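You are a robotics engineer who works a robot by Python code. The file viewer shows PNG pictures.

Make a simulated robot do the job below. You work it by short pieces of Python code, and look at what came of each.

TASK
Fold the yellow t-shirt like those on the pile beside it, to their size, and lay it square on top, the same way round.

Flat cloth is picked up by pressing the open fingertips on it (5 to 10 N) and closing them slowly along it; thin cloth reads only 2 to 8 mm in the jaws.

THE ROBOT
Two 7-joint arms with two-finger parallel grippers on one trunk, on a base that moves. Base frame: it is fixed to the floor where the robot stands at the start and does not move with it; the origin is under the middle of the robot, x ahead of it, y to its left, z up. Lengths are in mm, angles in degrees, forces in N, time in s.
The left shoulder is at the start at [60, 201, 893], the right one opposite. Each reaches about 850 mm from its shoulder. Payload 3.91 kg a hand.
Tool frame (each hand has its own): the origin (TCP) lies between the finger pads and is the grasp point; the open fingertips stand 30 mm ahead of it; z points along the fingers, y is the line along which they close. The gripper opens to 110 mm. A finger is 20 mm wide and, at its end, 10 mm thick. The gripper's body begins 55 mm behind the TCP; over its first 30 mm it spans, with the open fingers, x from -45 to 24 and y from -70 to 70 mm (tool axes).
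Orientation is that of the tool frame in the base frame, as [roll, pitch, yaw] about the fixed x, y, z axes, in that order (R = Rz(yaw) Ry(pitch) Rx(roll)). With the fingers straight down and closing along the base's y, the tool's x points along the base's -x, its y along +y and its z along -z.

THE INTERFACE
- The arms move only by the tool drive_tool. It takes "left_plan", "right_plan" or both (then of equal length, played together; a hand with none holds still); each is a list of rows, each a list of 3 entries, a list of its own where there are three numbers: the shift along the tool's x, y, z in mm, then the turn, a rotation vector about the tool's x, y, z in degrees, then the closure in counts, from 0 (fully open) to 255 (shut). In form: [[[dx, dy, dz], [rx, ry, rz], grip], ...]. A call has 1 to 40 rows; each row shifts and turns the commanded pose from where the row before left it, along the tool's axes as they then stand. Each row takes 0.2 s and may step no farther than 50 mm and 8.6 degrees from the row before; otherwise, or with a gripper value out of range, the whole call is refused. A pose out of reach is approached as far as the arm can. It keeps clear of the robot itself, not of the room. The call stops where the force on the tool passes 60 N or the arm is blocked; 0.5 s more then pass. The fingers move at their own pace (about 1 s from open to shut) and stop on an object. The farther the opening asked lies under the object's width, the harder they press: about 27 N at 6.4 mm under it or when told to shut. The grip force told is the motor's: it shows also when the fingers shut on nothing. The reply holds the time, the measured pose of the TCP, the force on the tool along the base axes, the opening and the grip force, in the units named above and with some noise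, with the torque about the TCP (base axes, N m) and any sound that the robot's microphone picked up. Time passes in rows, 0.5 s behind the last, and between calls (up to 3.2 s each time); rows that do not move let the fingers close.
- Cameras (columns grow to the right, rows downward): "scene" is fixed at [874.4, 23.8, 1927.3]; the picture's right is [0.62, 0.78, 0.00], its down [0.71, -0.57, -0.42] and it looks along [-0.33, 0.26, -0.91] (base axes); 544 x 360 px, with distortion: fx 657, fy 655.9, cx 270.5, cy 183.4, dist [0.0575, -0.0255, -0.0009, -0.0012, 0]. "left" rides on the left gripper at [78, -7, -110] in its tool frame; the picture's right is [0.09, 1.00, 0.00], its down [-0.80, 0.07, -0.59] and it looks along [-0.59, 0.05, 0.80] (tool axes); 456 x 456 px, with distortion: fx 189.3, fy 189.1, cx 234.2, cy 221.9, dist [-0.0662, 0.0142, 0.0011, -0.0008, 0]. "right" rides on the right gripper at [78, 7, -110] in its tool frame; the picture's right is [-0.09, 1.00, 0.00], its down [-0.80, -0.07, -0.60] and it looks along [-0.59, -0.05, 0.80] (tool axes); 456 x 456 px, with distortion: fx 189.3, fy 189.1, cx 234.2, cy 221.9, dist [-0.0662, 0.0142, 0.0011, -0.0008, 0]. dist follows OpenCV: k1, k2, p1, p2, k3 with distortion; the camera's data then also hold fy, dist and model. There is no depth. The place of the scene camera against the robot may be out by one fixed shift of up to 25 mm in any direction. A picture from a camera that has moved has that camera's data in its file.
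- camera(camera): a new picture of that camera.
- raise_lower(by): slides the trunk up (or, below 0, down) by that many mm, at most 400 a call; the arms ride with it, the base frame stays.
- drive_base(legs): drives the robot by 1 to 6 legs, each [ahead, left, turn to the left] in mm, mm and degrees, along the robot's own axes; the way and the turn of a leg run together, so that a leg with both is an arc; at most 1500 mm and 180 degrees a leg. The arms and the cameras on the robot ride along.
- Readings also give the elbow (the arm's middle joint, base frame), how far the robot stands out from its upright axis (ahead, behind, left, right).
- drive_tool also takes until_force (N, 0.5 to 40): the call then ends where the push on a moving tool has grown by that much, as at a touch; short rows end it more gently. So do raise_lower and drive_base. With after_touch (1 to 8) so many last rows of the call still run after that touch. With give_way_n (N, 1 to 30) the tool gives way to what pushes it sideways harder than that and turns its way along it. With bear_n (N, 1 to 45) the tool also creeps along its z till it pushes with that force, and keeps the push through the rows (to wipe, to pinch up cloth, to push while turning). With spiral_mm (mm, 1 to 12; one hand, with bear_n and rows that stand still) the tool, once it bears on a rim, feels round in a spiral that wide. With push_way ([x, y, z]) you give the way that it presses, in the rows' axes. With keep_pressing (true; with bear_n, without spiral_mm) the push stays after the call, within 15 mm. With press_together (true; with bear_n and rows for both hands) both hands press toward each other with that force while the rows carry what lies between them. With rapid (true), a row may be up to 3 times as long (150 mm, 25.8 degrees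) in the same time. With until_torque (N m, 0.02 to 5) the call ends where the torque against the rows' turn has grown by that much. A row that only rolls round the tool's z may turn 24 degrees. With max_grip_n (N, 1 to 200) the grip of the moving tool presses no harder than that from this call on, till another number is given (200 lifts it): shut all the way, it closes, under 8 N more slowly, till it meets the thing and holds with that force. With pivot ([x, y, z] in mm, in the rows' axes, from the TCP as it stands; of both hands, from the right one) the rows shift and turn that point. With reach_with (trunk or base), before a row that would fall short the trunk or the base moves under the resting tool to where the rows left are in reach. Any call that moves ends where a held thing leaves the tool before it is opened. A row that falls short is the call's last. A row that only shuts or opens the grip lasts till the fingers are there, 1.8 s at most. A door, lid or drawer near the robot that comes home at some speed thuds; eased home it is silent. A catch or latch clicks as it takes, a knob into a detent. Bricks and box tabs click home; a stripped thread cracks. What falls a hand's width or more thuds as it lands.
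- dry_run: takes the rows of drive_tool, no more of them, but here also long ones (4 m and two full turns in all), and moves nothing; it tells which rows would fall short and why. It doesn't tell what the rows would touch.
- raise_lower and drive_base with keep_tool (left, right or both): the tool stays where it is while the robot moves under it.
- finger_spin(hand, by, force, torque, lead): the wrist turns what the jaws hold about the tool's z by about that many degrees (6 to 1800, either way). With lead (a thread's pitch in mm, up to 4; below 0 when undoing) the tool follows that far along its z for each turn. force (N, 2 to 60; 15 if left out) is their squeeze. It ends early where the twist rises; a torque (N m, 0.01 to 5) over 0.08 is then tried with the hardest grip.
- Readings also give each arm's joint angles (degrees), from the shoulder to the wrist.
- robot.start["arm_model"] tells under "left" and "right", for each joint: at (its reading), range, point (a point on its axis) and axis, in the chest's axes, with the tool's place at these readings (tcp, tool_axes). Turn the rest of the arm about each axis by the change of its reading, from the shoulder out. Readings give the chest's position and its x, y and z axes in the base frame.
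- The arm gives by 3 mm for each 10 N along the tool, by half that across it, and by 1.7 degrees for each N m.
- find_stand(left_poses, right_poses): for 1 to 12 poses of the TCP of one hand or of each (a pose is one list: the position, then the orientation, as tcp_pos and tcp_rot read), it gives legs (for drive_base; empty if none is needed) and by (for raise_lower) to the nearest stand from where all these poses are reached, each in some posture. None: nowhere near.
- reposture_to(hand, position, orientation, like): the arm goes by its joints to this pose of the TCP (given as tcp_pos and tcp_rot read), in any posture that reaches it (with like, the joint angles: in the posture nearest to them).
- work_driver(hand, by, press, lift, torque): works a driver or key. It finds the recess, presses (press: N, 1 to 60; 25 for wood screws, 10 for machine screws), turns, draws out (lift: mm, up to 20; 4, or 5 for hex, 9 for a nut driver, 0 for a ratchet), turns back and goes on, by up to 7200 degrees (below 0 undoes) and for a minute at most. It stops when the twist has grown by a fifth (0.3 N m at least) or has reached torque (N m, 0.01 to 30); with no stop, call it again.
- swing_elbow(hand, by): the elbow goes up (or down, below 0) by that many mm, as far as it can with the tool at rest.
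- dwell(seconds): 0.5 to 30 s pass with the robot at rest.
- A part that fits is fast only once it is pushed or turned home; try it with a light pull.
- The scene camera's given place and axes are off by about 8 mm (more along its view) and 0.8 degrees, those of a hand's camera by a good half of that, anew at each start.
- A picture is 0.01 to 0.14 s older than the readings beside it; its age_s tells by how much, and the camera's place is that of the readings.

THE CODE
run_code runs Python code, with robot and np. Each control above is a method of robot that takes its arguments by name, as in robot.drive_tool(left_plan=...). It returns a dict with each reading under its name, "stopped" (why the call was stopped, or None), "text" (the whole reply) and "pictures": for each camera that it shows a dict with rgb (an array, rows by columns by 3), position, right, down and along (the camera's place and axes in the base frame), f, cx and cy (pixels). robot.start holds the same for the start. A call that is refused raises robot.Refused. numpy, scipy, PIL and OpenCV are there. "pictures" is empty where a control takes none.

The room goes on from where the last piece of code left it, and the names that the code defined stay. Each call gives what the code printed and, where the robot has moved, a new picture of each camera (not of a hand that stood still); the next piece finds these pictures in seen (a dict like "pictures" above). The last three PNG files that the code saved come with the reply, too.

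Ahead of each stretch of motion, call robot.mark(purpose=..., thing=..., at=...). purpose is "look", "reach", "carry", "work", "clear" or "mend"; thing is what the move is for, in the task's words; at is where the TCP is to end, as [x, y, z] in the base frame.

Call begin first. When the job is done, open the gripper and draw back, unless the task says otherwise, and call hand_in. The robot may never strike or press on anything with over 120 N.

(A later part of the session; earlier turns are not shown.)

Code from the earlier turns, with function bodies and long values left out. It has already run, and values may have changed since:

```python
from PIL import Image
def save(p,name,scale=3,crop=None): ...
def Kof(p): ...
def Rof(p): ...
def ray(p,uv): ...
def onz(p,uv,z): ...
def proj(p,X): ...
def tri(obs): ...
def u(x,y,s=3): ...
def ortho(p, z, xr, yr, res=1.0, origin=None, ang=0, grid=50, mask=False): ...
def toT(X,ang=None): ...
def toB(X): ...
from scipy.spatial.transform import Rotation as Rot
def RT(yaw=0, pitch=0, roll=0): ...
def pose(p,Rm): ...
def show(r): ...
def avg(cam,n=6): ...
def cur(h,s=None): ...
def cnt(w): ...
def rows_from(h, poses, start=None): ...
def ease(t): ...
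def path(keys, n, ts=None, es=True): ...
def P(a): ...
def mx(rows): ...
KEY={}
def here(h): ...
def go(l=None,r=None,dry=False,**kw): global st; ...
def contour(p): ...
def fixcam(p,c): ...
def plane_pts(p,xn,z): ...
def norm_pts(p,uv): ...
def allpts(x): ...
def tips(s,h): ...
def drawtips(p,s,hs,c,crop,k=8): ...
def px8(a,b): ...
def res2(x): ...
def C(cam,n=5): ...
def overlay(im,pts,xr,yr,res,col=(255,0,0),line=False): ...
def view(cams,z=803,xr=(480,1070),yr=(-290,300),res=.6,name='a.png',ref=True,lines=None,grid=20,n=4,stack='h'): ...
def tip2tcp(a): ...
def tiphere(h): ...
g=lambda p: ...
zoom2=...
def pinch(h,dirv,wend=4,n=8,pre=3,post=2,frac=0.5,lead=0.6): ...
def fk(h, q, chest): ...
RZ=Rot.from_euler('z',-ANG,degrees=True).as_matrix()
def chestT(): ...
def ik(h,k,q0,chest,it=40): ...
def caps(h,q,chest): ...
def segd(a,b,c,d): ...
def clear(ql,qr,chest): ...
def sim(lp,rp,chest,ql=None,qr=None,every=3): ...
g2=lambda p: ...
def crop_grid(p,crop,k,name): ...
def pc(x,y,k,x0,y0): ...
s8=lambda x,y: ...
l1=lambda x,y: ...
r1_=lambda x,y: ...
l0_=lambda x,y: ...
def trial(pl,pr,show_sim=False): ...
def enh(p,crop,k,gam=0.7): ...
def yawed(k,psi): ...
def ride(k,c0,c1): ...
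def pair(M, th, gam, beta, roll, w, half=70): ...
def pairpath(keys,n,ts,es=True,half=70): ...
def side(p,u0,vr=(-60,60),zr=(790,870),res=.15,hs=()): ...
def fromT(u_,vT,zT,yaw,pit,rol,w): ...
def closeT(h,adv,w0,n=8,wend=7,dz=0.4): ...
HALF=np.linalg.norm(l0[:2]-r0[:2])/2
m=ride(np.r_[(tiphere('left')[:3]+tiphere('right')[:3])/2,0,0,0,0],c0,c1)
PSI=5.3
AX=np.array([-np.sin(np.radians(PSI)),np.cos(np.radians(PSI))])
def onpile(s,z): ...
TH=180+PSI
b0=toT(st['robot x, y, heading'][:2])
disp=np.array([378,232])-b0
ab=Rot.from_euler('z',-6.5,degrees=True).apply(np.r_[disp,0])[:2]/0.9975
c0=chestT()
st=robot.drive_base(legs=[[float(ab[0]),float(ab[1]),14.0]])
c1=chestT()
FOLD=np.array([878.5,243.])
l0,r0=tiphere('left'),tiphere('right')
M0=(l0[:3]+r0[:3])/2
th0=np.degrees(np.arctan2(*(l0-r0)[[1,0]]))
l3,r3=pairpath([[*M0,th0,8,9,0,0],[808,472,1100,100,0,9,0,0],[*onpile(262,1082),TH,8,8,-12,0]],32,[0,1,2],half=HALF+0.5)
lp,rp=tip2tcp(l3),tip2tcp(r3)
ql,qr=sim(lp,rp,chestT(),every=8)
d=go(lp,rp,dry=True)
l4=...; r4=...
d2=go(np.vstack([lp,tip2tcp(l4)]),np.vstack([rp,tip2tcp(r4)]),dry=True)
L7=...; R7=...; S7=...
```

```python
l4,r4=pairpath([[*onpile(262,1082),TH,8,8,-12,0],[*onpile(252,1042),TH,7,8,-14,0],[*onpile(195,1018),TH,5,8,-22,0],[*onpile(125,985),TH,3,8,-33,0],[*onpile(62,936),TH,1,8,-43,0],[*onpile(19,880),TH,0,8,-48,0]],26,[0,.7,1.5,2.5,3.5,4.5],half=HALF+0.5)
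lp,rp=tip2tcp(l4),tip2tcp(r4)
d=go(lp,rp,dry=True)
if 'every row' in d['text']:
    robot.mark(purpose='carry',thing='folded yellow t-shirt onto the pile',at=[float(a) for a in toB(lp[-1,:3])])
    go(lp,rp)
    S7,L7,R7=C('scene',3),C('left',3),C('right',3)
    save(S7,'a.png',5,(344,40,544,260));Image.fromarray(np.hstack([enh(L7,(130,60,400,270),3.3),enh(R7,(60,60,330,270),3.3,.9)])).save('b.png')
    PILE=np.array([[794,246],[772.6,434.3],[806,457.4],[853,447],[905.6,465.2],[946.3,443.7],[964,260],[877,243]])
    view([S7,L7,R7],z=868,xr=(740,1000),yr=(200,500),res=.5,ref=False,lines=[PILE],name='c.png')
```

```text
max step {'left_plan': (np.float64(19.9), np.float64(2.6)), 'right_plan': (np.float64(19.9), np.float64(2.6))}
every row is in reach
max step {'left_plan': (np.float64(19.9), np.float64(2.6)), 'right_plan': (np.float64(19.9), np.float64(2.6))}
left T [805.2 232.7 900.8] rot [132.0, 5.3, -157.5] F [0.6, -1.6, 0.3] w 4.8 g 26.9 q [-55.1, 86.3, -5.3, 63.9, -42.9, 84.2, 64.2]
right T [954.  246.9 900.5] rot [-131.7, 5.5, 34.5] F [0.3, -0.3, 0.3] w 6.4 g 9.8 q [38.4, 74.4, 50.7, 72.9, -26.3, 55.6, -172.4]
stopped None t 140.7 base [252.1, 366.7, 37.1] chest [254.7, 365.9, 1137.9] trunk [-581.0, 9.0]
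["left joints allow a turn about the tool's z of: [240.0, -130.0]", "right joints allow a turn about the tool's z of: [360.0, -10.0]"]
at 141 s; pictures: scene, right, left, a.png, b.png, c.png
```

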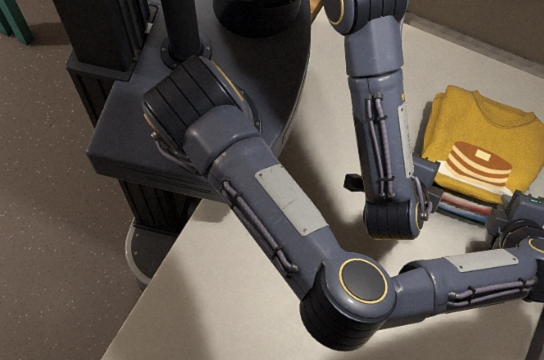

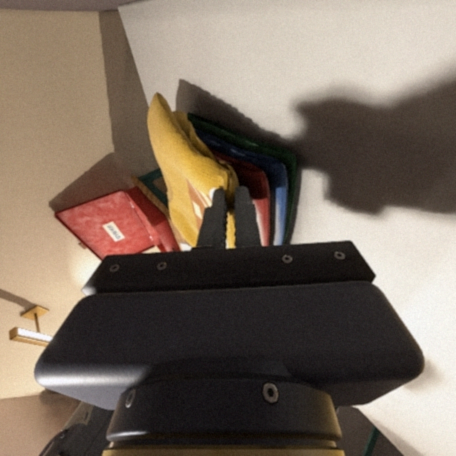

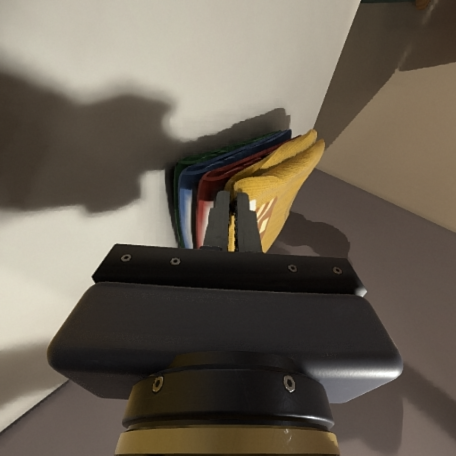

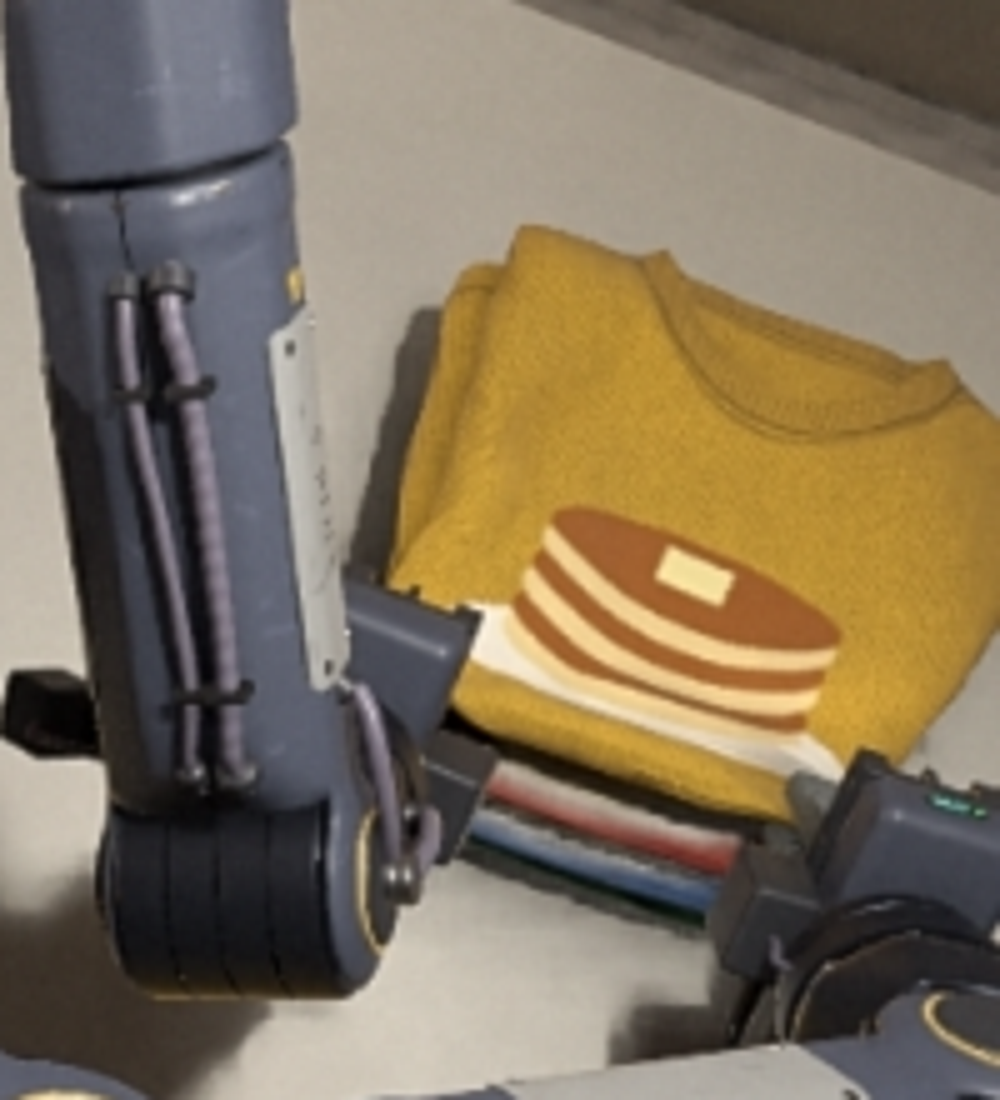

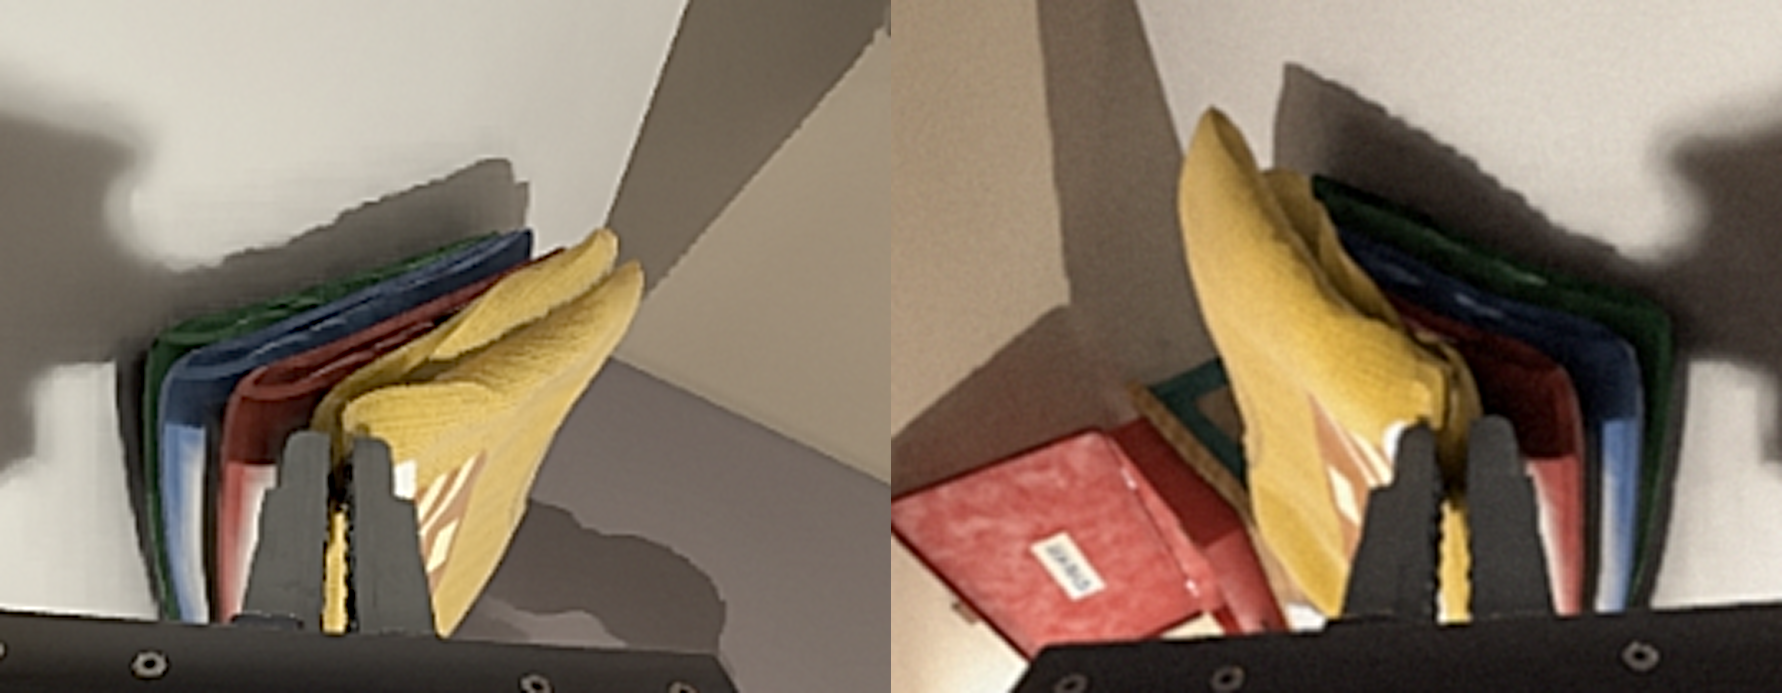

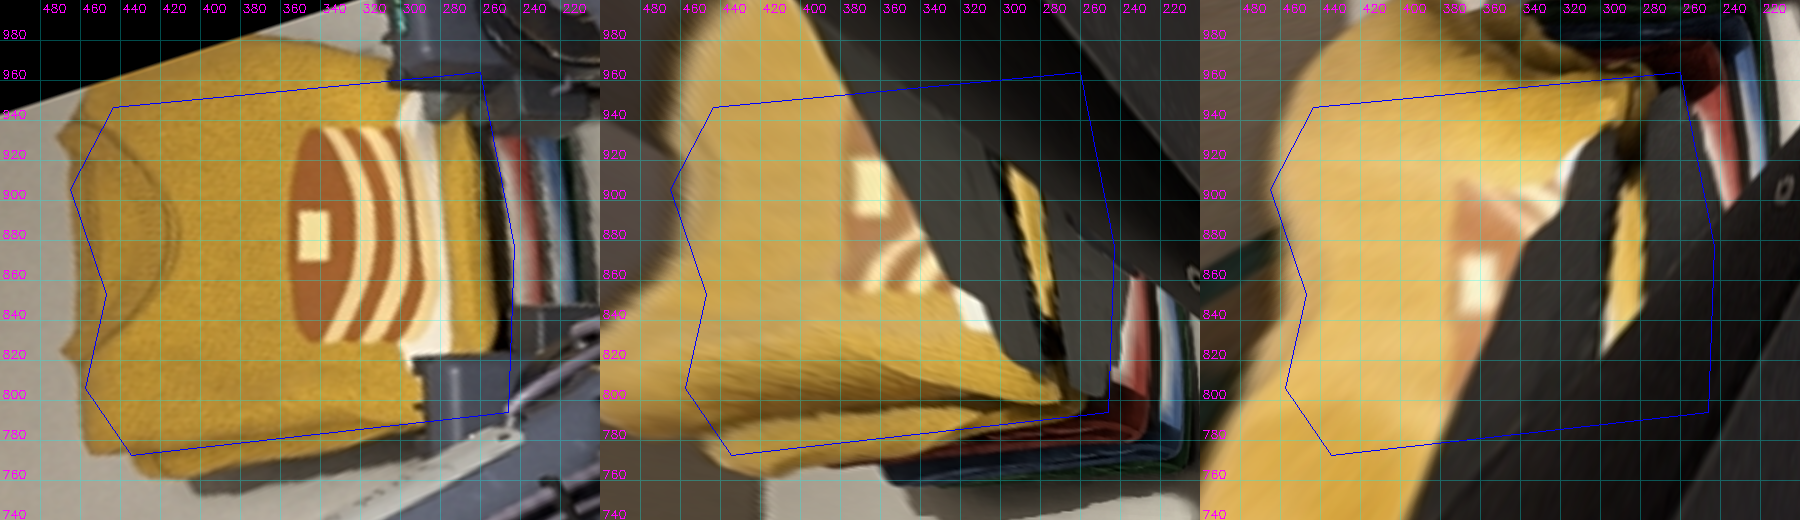

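```python
def rel(s,z,w,roll,gam=0,du=-2):
    p=np.array(onpile(s,z));p[0]+=du
    n=np.array([*(AX*np.cos(np.radians(roll))),np.sin(np.radians(roll))]);p=p+n*max(w-6,0)/2
    return [*p,TH,gam,8,-roll,w]
keys=[[*onpile(19,880),TH,0,8,-48,0],rel(15,879,0,48),rel(13,878,0,48),rel(13,878,14,48),rel(13,878,24,48),rel(13,878,28,48),rel(13,878,28,48)]
o=[pair(k[:3],*k[3:],half=HALF+.5) for k in keys[1:]];lA=np.array([a for a,b in o]);rA=np.array([b for a,b in o])
lB,rB=pairpath([keys[-1],rel(-14,880,32,47),rel(-30,905,40,38),rel(-20,945,50,22)],10,[0,1,2,3.4],es=False,half=HALF+.5)
lp,rp=tip2tcp(np.vstack([lA,lB])),tip2tcp(np.vstack([rA,rB]))
sim(lp,rp,chestT(),every=5)
d=go(lp,rp,dry=True)
if 'every row' in d['text']:
    robot.mark(purpose='clear',thing='folded yellow t-shirt on the pile',at=[float(a) for a in toB(lp[-1,:3])])
    go(lp,rp)
    S7,L7,R7=C('scene',8),C('left',6),C('right',6)
    save(S7,'a.png',5,(344,40,544,260));Image.fromarray(np.hstack([enh(L7,(130,60,400,270),3.3),enh(R7,(60,60,330,270),3.3,.9)])).save('b.png')
    view([S7,L7,R7],z=875,xr=(730,1030),yr=(200,500),res=.5,ref=False,lines=[PILE],name='c.png')
```

```text
0 err 0 0 (26, 'wrist', 'fore') [-55  87  -5  63 -43  85  64] [  39   75   52   73  -28   56 -172]
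5 err 0 0 (26, 'wrist', 'fore') [-55  86  -5  65 -43  84  64] [  39   75   52   74  -28   56 -171]
10 err 0 0 (22, 'wrist', 'fore') [-56  83  -3  63 -41  84  63] [  39   68   50   75  -29   59 -167]
15 err 0 0 (32, 'wrist', 'fore') [-49  63   2  81 -39  67  63] [  23   58   42   75  -35   65 -150]
max step {'left_plan': (np.float64(14.0), np.float64(4.3)), 'right_plan': (np.float64(14.0), np.float64(4.3))}
every row is in reach
max step {'left_plan': (np.float64(14.0), np.float64(4.3)), 'right_plan': (np.float64(14.0), np.float64(4.3))}
left T [803.4 225.  980.3] rot [157.7, 7.3, -154.3] F [0.3, -0.7, 0.1] w 51.0 g 0.1 q [-49.6, 63.5, 1.0, 80.7, -38.2, 67.7, 63.2]
right T [951.8 238.4 981.1] rot [-157.6, 7.3, 31.8] F [0.1, -0.1, -0.2] w 50.4 g 0.1 q [26.7, 60.4, 49.6, 75.3, -41.8, 67.9, -146.9]
stopped None t 144.9 base [252.1, 366.7, 37.1] chest [254.5, 366.2, 1137.5] trunk [-581.0, 9.0]
["left joints allow a turn about the tool's z of: [250.0, -160.0]", "right joints allow a turn about the tool's z of: [360.0, -30.0]"]
at 145 s; pictures: scene, right, left, a.png, b.png, c.png
```

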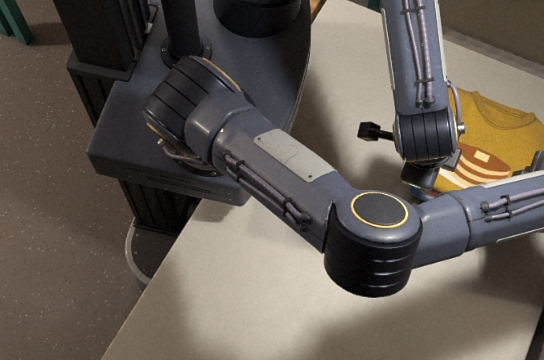

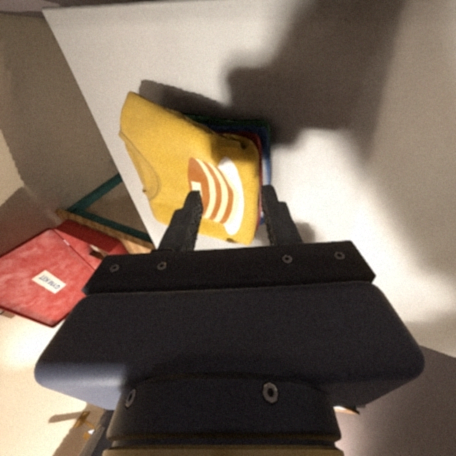

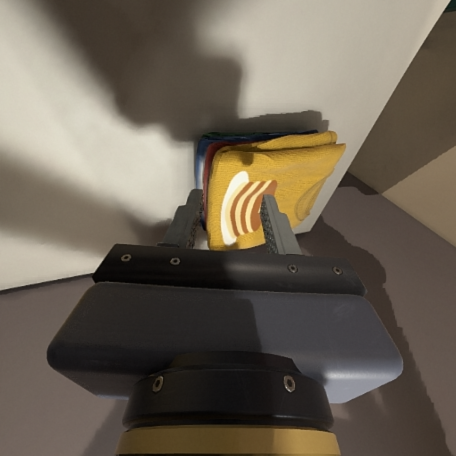

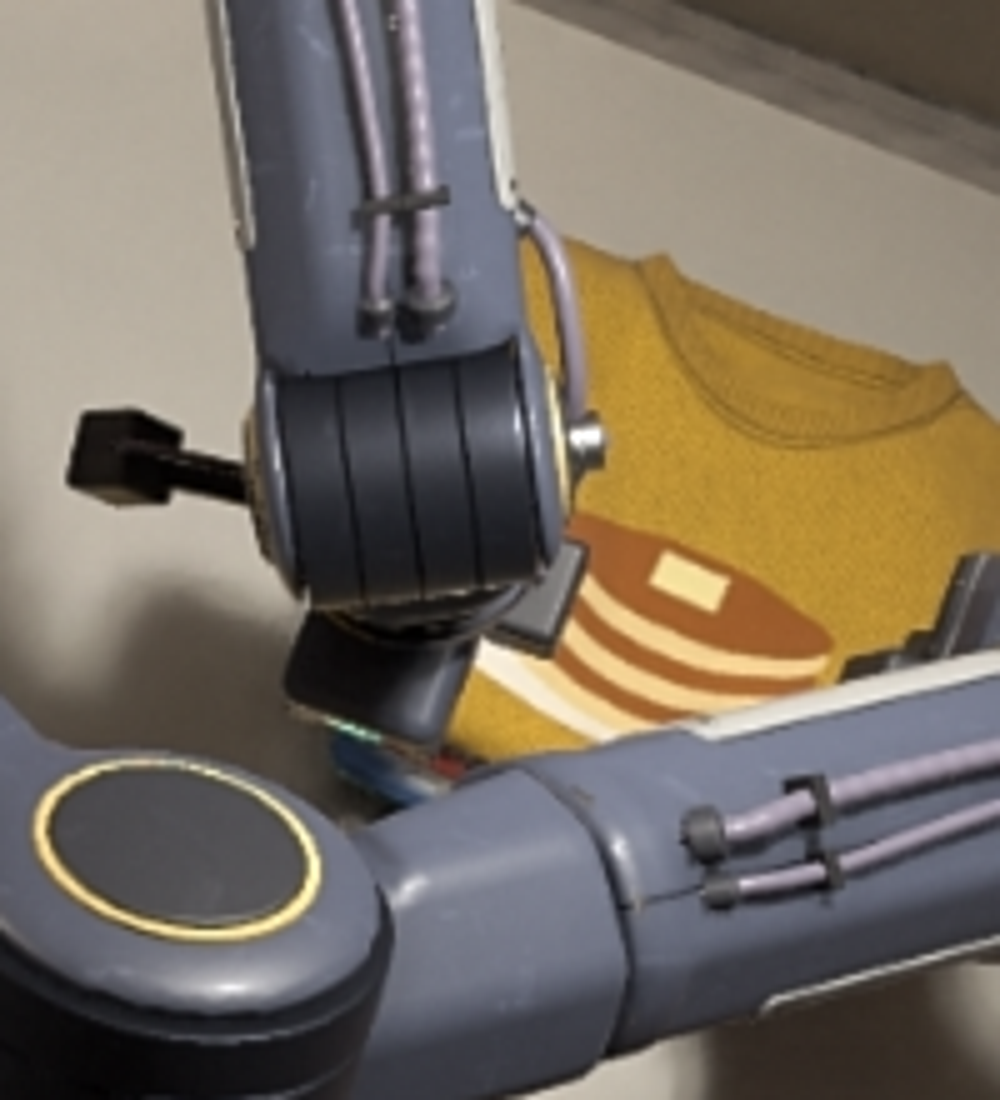

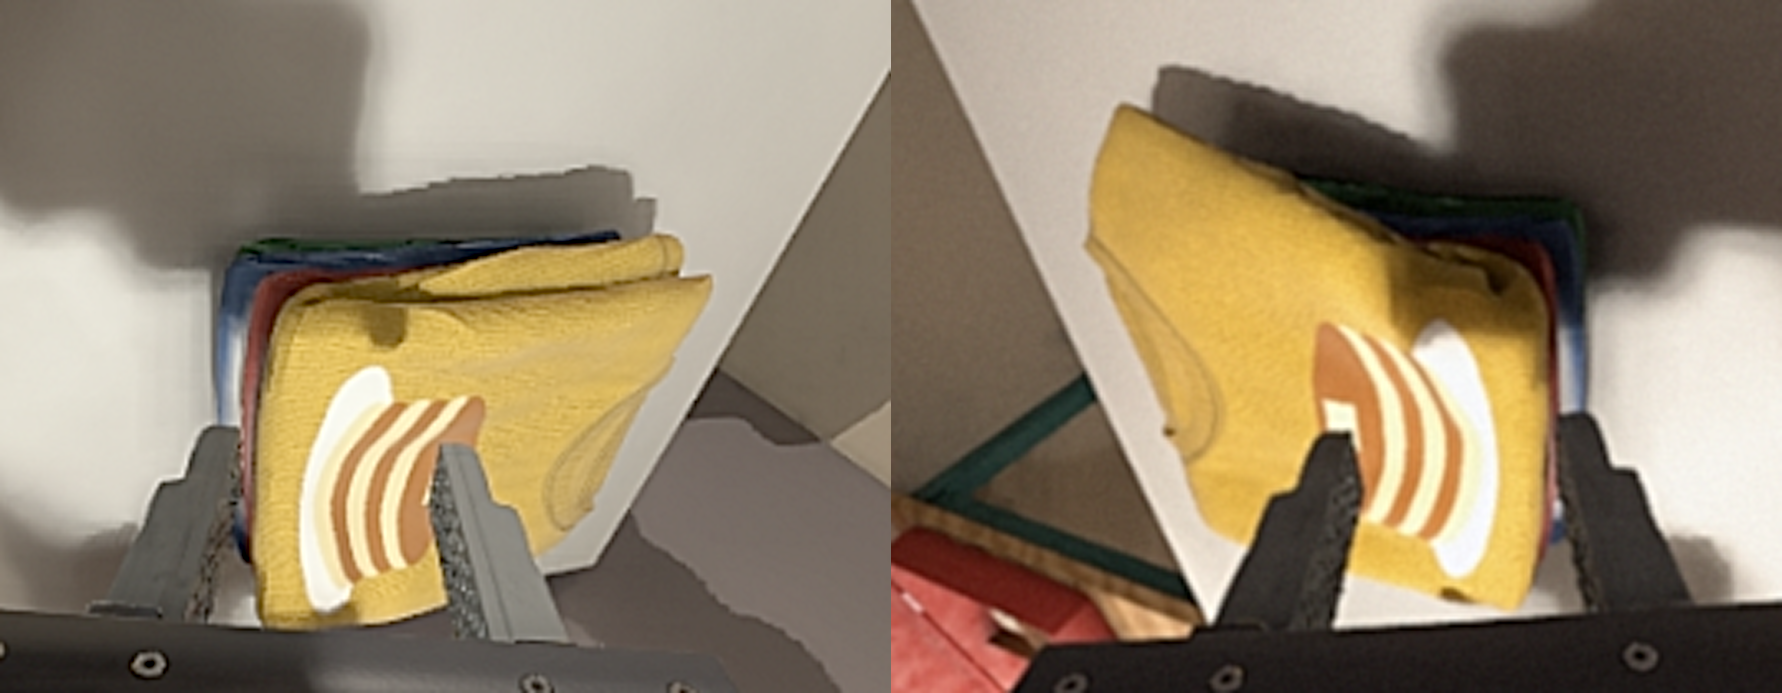

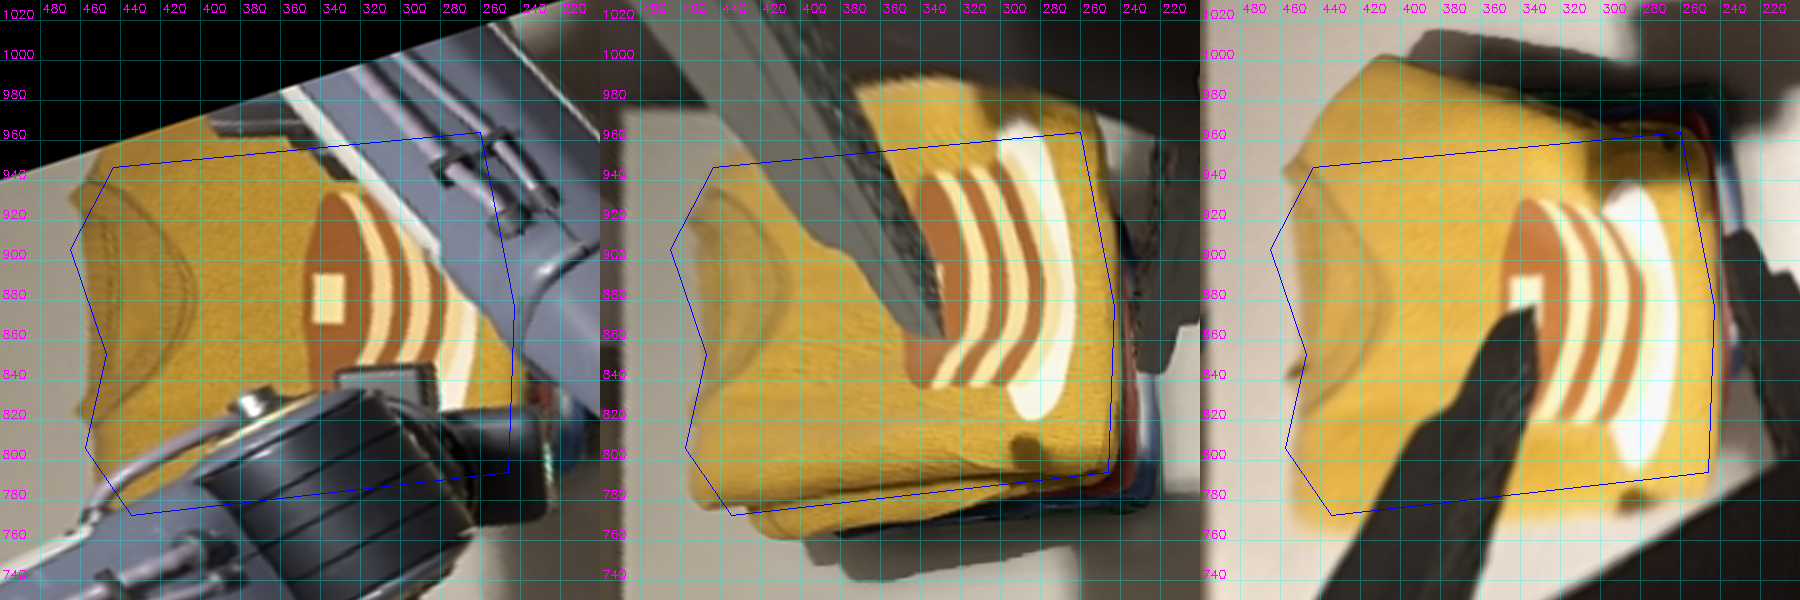

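```python
L8,R8,S8=L7,R7,S7
Image.fromarray(enh(L8,(185,120,360,260),8,.8)).save('a.png');Image.fromarray(enh(R8,(105,75,285,255),7,.9)).save('b.png')
lq=lambda x,y:(L8,pc(x,y,3.3,130,60));rq=lambda x,y:(R8,pc(x-891,y,3.3,60,60));sq=lambda x,y:(S8,pc(x,y,5,344,40))
for nm,v in {'near shoulder':[lq(710,277),rq(1210,528)],'near tip':[lq(676,357),rq(1167,432),sq(665,254)],'far tip':[lq(594,497),rq(1085,245),sq(946,362)],'plate near':[lq(380,367),rq(1455,577)],'plate far':[lq(320,610),rq(1440,320)],
   'fold near':[lq(290,305),rq(1520,608)],'fold far':[lq(262,622),rq(1530,275)],'butter':[rq(1340,412),sq(690,582)]}.items():
    X,e=tri(v);print(nm,toT(X).round(1),e)
for z in (855,865,875,885): print(z,'far shoulder',toT(onz(*rq(1120,103),z)).round(),'near hem',toT(onz(*lq(675,240),z)).round())
```

```text
near shoulder [775.2 444.3 878.7] [0.6, 0.6]
near tip [825.6 475.6 858.8] [1.5, 1.1, 0.5]
far tip [934.1 485.2 851.8] [0.7, 1.6, 1.3]
plate near [812.5 277.6 888.7] [1.4, 1.4]
plate far [949.6 278.5 889.8] [1.5, 1.5]
fold near [793.2 244.1 880.1] [0.4, 0.4]
fold far [965.1 251.9 878.4] [0.9, 0.9]
butter [881.8 340.6 868.7] [0.6, 0.6]
855 far shoulder [998. 431. 855.] near hem [767. 439. 855.]
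865 far shoulder [1001.  421.  865.] near hem [765. 427. 865.]
875 far shoulder [1003.  410.  875.] near hem [762. 414. 875.]
885 far shoulder [1006.  399.  885.] near hem [759. 402. 885.]
at 145 s; pictures: a.png, b.png
```

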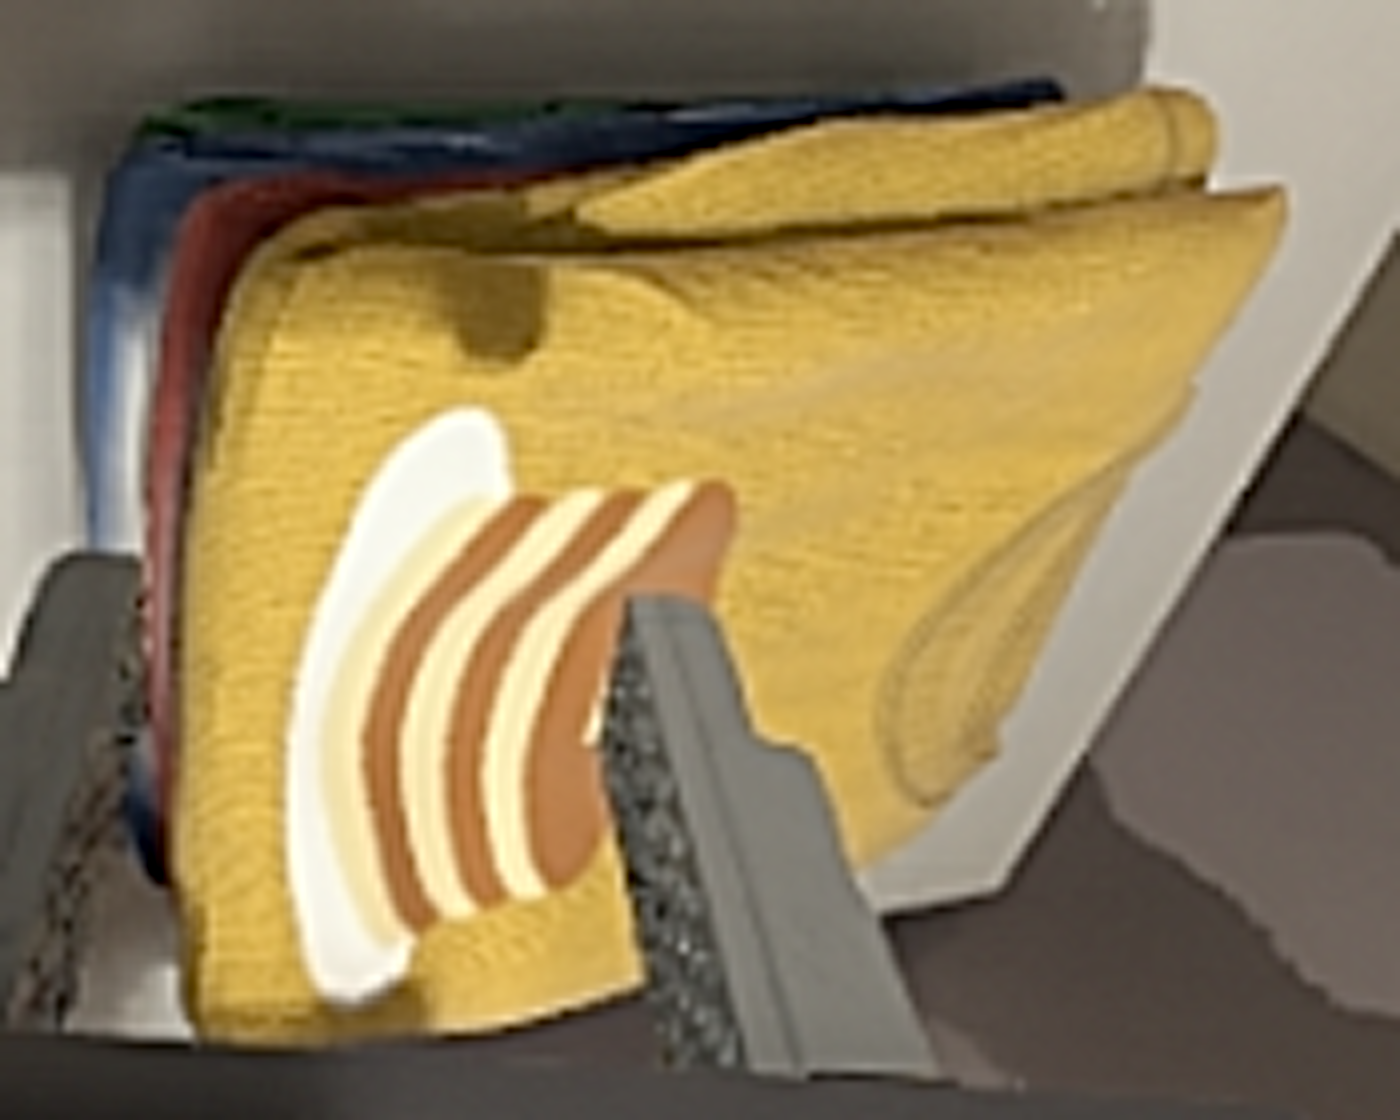

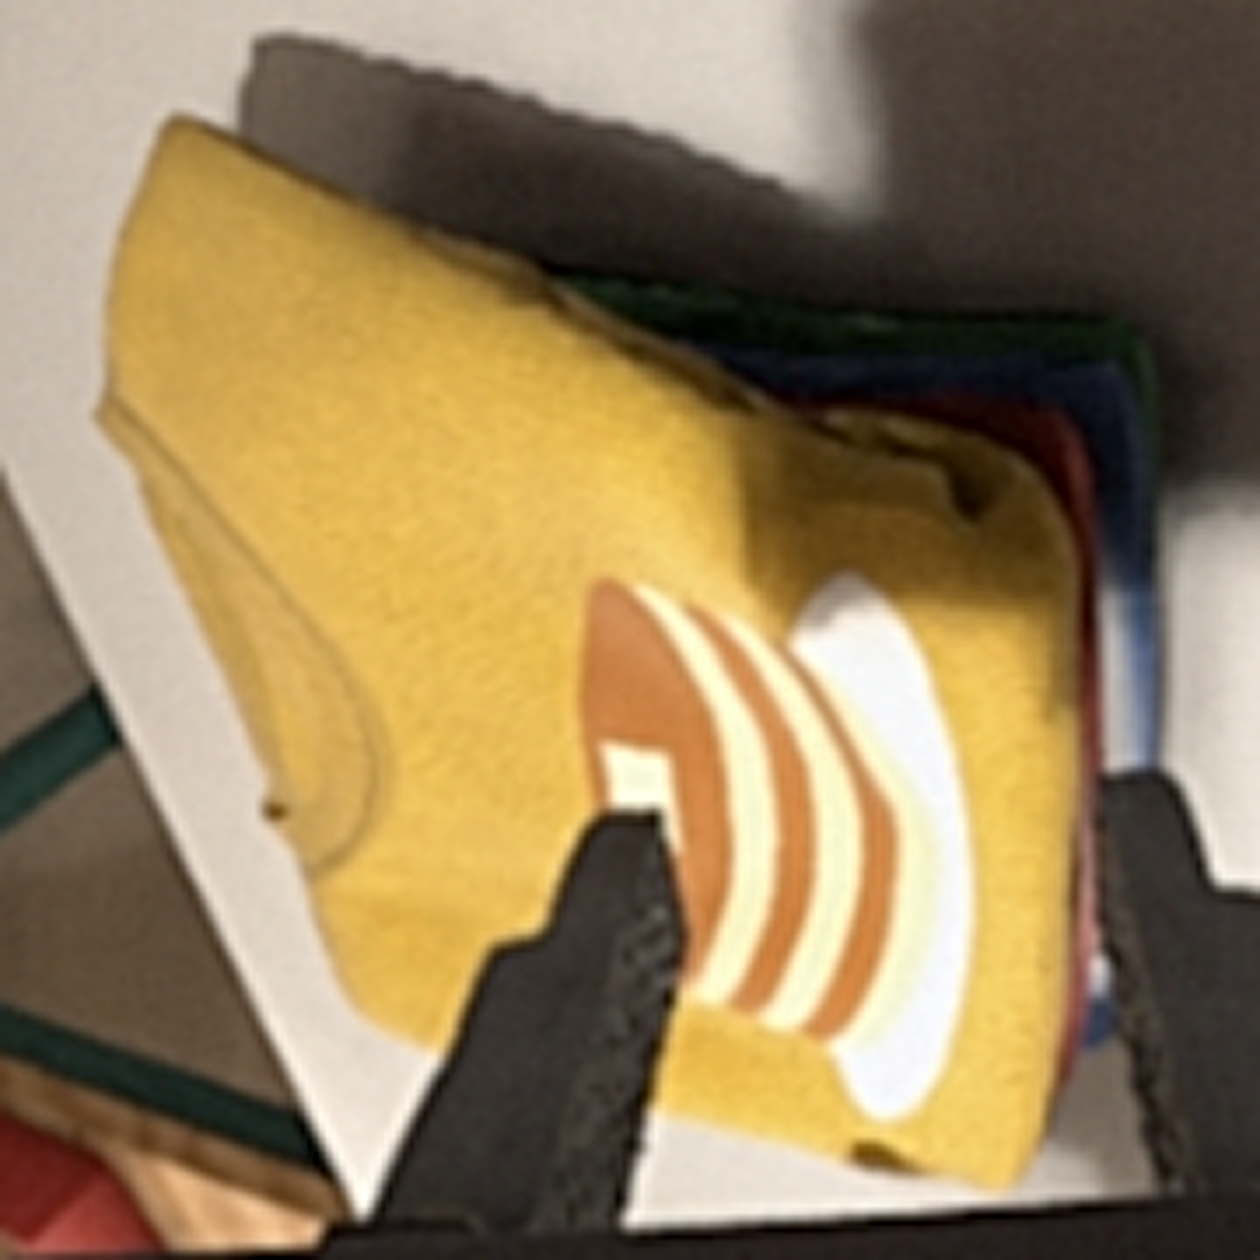

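```python
print(here('left'), here('right'))
print(KEY)
ps=C('scene',6); pl=C('left',6); pr=C('right',6)
print(ps.keys())
from PIL import Image
Image.fromarray(np.clip(ps['rgb'],0,255).astype(np.uint8)).resize((1088,720),Image.LANCZOS).save('s.png')
Image.fromarray(np.clip(pl['rgb'],0,255).astype(np.uint8)).resize((912,912),Image.LANCZOS).save('l.png')
Image.fromarray(np.clip(pr['rgb'],0,255).astype(np.uint8)).resize((912,912),Image.LANCZOS).save('r.png')
```

```text
[803.4039184  224.96380576 980.3          4.94010483   5.98754168
  22.60197446  50.        ] [951.84367959 238.44888264 981.1        184.98835274  -9.9532151
  21.22106814  50.        ]
{'left': array([803.41854039, 225.44358002, 980.78616201,   4.94010483,
         5.98754168,  22.60197446,  50.        ]), 'right': array([951.56387719, 239.18660739, 980.78616201, 184.98835274,
        -9.9532151 ,  21.22106814,  50.        ])}
dict_keys(['position', 'right', 'down', 'along', 'f', 'cx', 'cy', 'fy', 'dist', 'model', 'age_s', 'rgb'])
at 145 s; pictures: s.png, l.png, r.png
```

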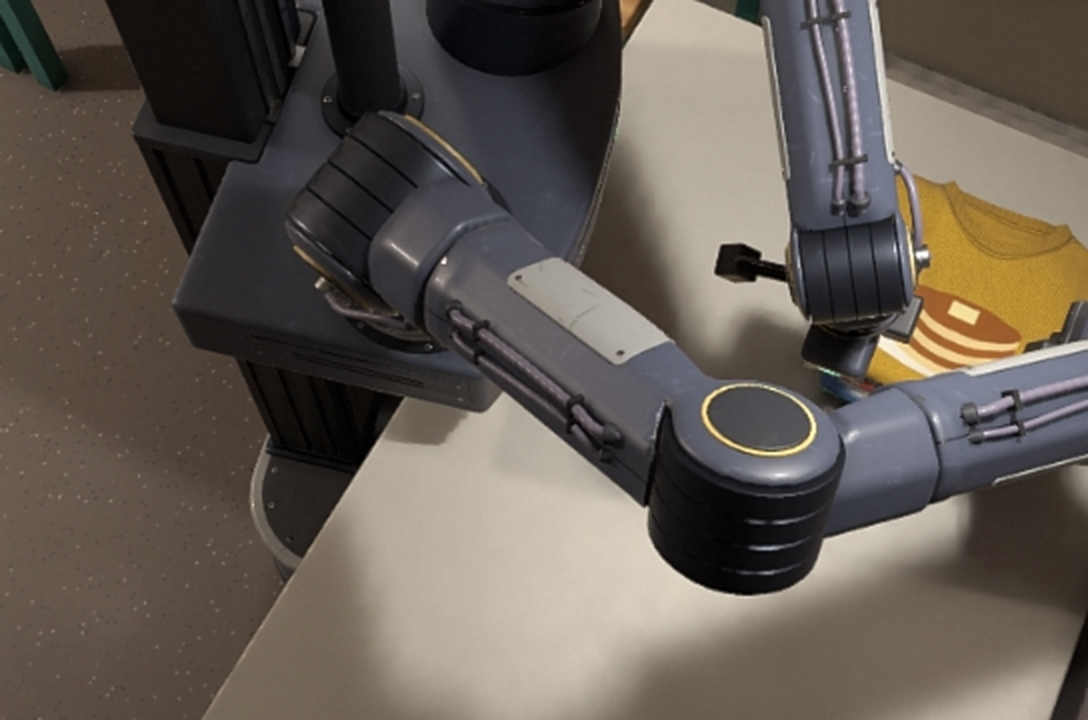

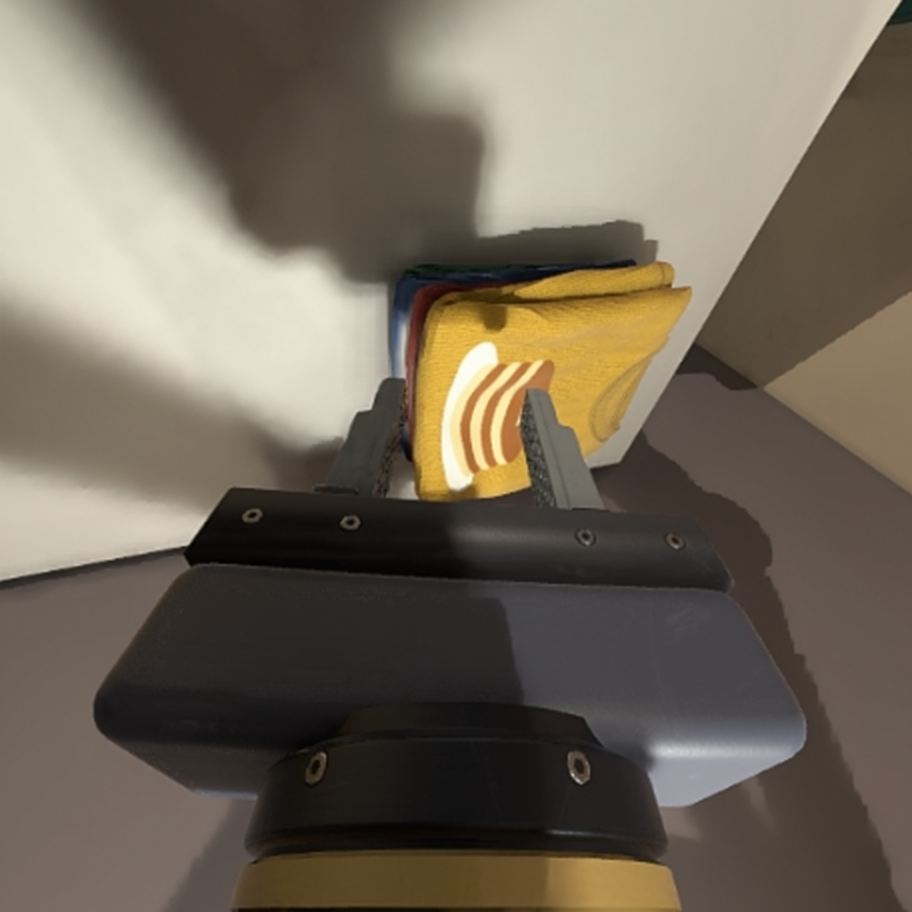

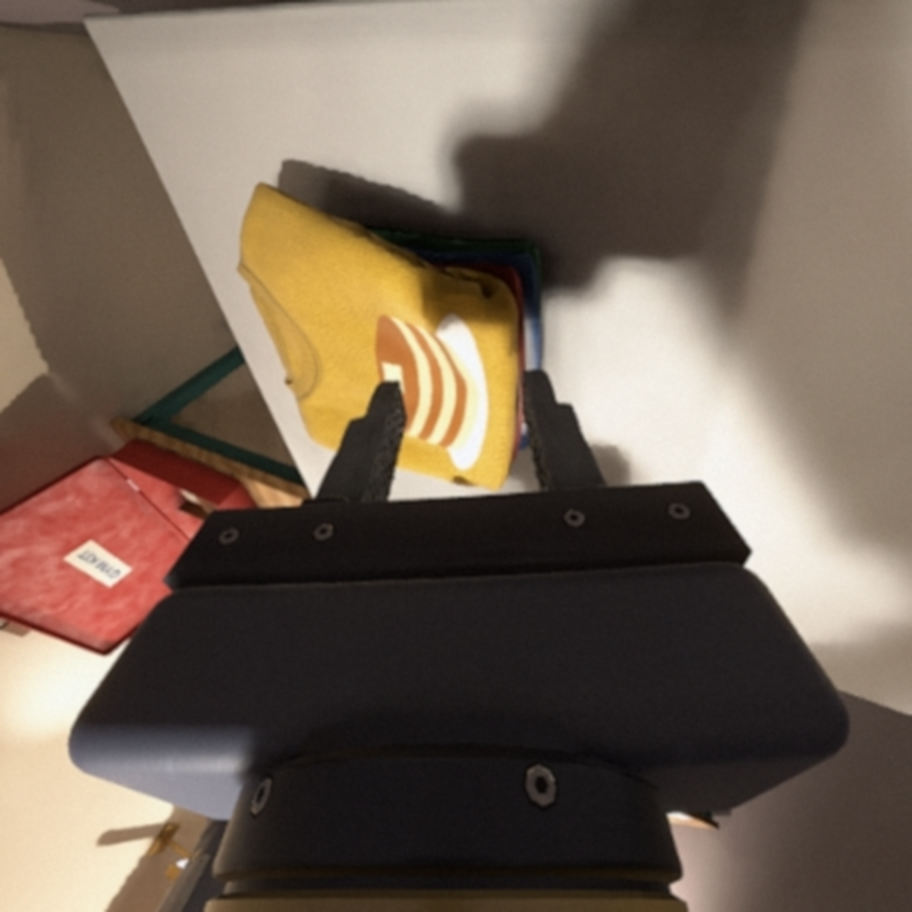

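```python
import inspect
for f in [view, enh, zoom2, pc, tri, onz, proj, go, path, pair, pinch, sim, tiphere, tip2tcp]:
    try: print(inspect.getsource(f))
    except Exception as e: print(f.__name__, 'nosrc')
pl=C('left',12); pr=C('right',12); ps=C('scene',12)
a=enh(pl,(180,115,360,260),6); b=enh(pr,(105,80,285,255),6)
print(type(a))
save(a,'l.png') if not hasattr(a,'save') else a.save('l.png')
save(b,'r.png') if not hasattr(b,'save') else b.save('r.png')
```

```text
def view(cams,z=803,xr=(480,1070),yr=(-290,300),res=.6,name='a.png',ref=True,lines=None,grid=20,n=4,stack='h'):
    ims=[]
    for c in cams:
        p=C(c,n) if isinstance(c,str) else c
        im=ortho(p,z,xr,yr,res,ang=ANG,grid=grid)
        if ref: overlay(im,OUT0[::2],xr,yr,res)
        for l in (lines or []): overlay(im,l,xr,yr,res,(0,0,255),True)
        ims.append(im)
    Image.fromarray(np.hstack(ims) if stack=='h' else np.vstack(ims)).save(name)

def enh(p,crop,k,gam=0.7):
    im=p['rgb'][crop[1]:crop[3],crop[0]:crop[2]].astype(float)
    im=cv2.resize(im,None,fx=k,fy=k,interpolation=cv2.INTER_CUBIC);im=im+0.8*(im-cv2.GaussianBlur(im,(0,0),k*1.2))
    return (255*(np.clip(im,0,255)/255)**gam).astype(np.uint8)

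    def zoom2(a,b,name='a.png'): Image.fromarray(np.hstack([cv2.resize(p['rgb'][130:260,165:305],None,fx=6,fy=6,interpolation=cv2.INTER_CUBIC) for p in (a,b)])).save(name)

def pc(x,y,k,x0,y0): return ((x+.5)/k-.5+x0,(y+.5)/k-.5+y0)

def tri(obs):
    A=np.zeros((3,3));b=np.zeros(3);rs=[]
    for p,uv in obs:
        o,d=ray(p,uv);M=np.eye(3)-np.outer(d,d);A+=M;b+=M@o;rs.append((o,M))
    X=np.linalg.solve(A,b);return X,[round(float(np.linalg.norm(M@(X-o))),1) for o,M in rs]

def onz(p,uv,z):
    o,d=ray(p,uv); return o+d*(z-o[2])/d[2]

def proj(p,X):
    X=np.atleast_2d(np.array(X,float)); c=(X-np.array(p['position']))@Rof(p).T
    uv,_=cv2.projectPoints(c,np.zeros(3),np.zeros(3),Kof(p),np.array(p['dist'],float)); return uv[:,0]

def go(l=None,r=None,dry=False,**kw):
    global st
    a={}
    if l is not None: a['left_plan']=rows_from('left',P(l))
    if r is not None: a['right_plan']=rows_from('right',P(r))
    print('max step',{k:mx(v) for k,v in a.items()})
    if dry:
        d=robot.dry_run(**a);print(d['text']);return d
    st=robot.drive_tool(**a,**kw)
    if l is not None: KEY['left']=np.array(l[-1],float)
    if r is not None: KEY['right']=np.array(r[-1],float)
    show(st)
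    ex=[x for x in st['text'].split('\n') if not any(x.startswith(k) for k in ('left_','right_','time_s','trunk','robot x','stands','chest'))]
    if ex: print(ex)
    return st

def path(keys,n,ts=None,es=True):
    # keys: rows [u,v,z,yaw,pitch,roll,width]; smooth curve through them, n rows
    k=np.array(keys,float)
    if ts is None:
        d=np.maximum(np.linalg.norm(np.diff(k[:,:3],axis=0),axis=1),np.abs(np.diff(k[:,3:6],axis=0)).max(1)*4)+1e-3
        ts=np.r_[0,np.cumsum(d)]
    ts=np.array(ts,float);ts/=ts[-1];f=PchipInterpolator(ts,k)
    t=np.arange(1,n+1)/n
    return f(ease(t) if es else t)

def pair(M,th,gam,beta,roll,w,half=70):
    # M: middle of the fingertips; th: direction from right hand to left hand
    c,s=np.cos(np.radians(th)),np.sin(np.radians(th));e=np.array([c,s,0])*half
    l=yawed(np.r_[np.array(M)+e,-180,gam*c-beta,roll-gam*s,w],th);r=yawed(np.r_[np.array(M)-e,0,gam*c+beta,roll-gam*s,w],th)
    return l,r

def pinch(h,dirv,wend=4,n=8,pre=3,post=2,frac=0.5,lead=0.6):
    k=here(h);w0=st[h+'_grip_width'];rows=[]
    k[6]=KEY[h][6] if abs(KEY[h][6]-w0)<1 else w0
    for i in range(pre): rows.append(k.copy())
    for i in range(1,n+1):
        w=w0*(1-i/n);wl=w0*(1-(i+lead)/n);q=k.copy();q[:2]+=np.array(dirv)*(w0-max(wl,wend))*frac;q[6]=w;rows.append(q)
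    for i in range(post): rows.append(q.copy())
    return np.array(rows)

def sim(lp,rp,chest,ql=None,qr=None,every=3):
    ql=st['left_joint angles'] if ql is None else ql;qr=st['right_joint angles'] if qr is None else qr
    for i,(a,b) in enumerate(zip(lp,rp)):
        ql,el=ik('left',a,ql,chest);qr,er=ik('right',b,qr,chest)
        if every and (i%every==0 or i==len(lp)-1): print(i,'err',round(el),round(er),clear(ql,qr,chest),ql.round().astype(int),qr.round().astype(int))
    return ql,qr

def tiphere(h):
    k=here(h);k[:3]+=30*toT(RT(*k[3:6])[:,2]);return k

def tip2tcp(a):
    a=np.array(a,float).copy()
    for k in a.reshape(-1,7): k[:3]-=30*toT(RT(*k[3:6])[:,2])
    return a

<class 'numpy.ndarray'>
at 145 s; pictures: none, as the robot has not moved
```

```python
Image.fromarray(a).save('l.png'); Image.fromarray(b).save('r.png')
view([pl,pr],z=868,xr=(720,1040),yr=(200,520),res=0.4,name='a.png',ref=False,lines=[PILE])
```

```text
at 145 s; pictures: l.png, r.png, a.png
```

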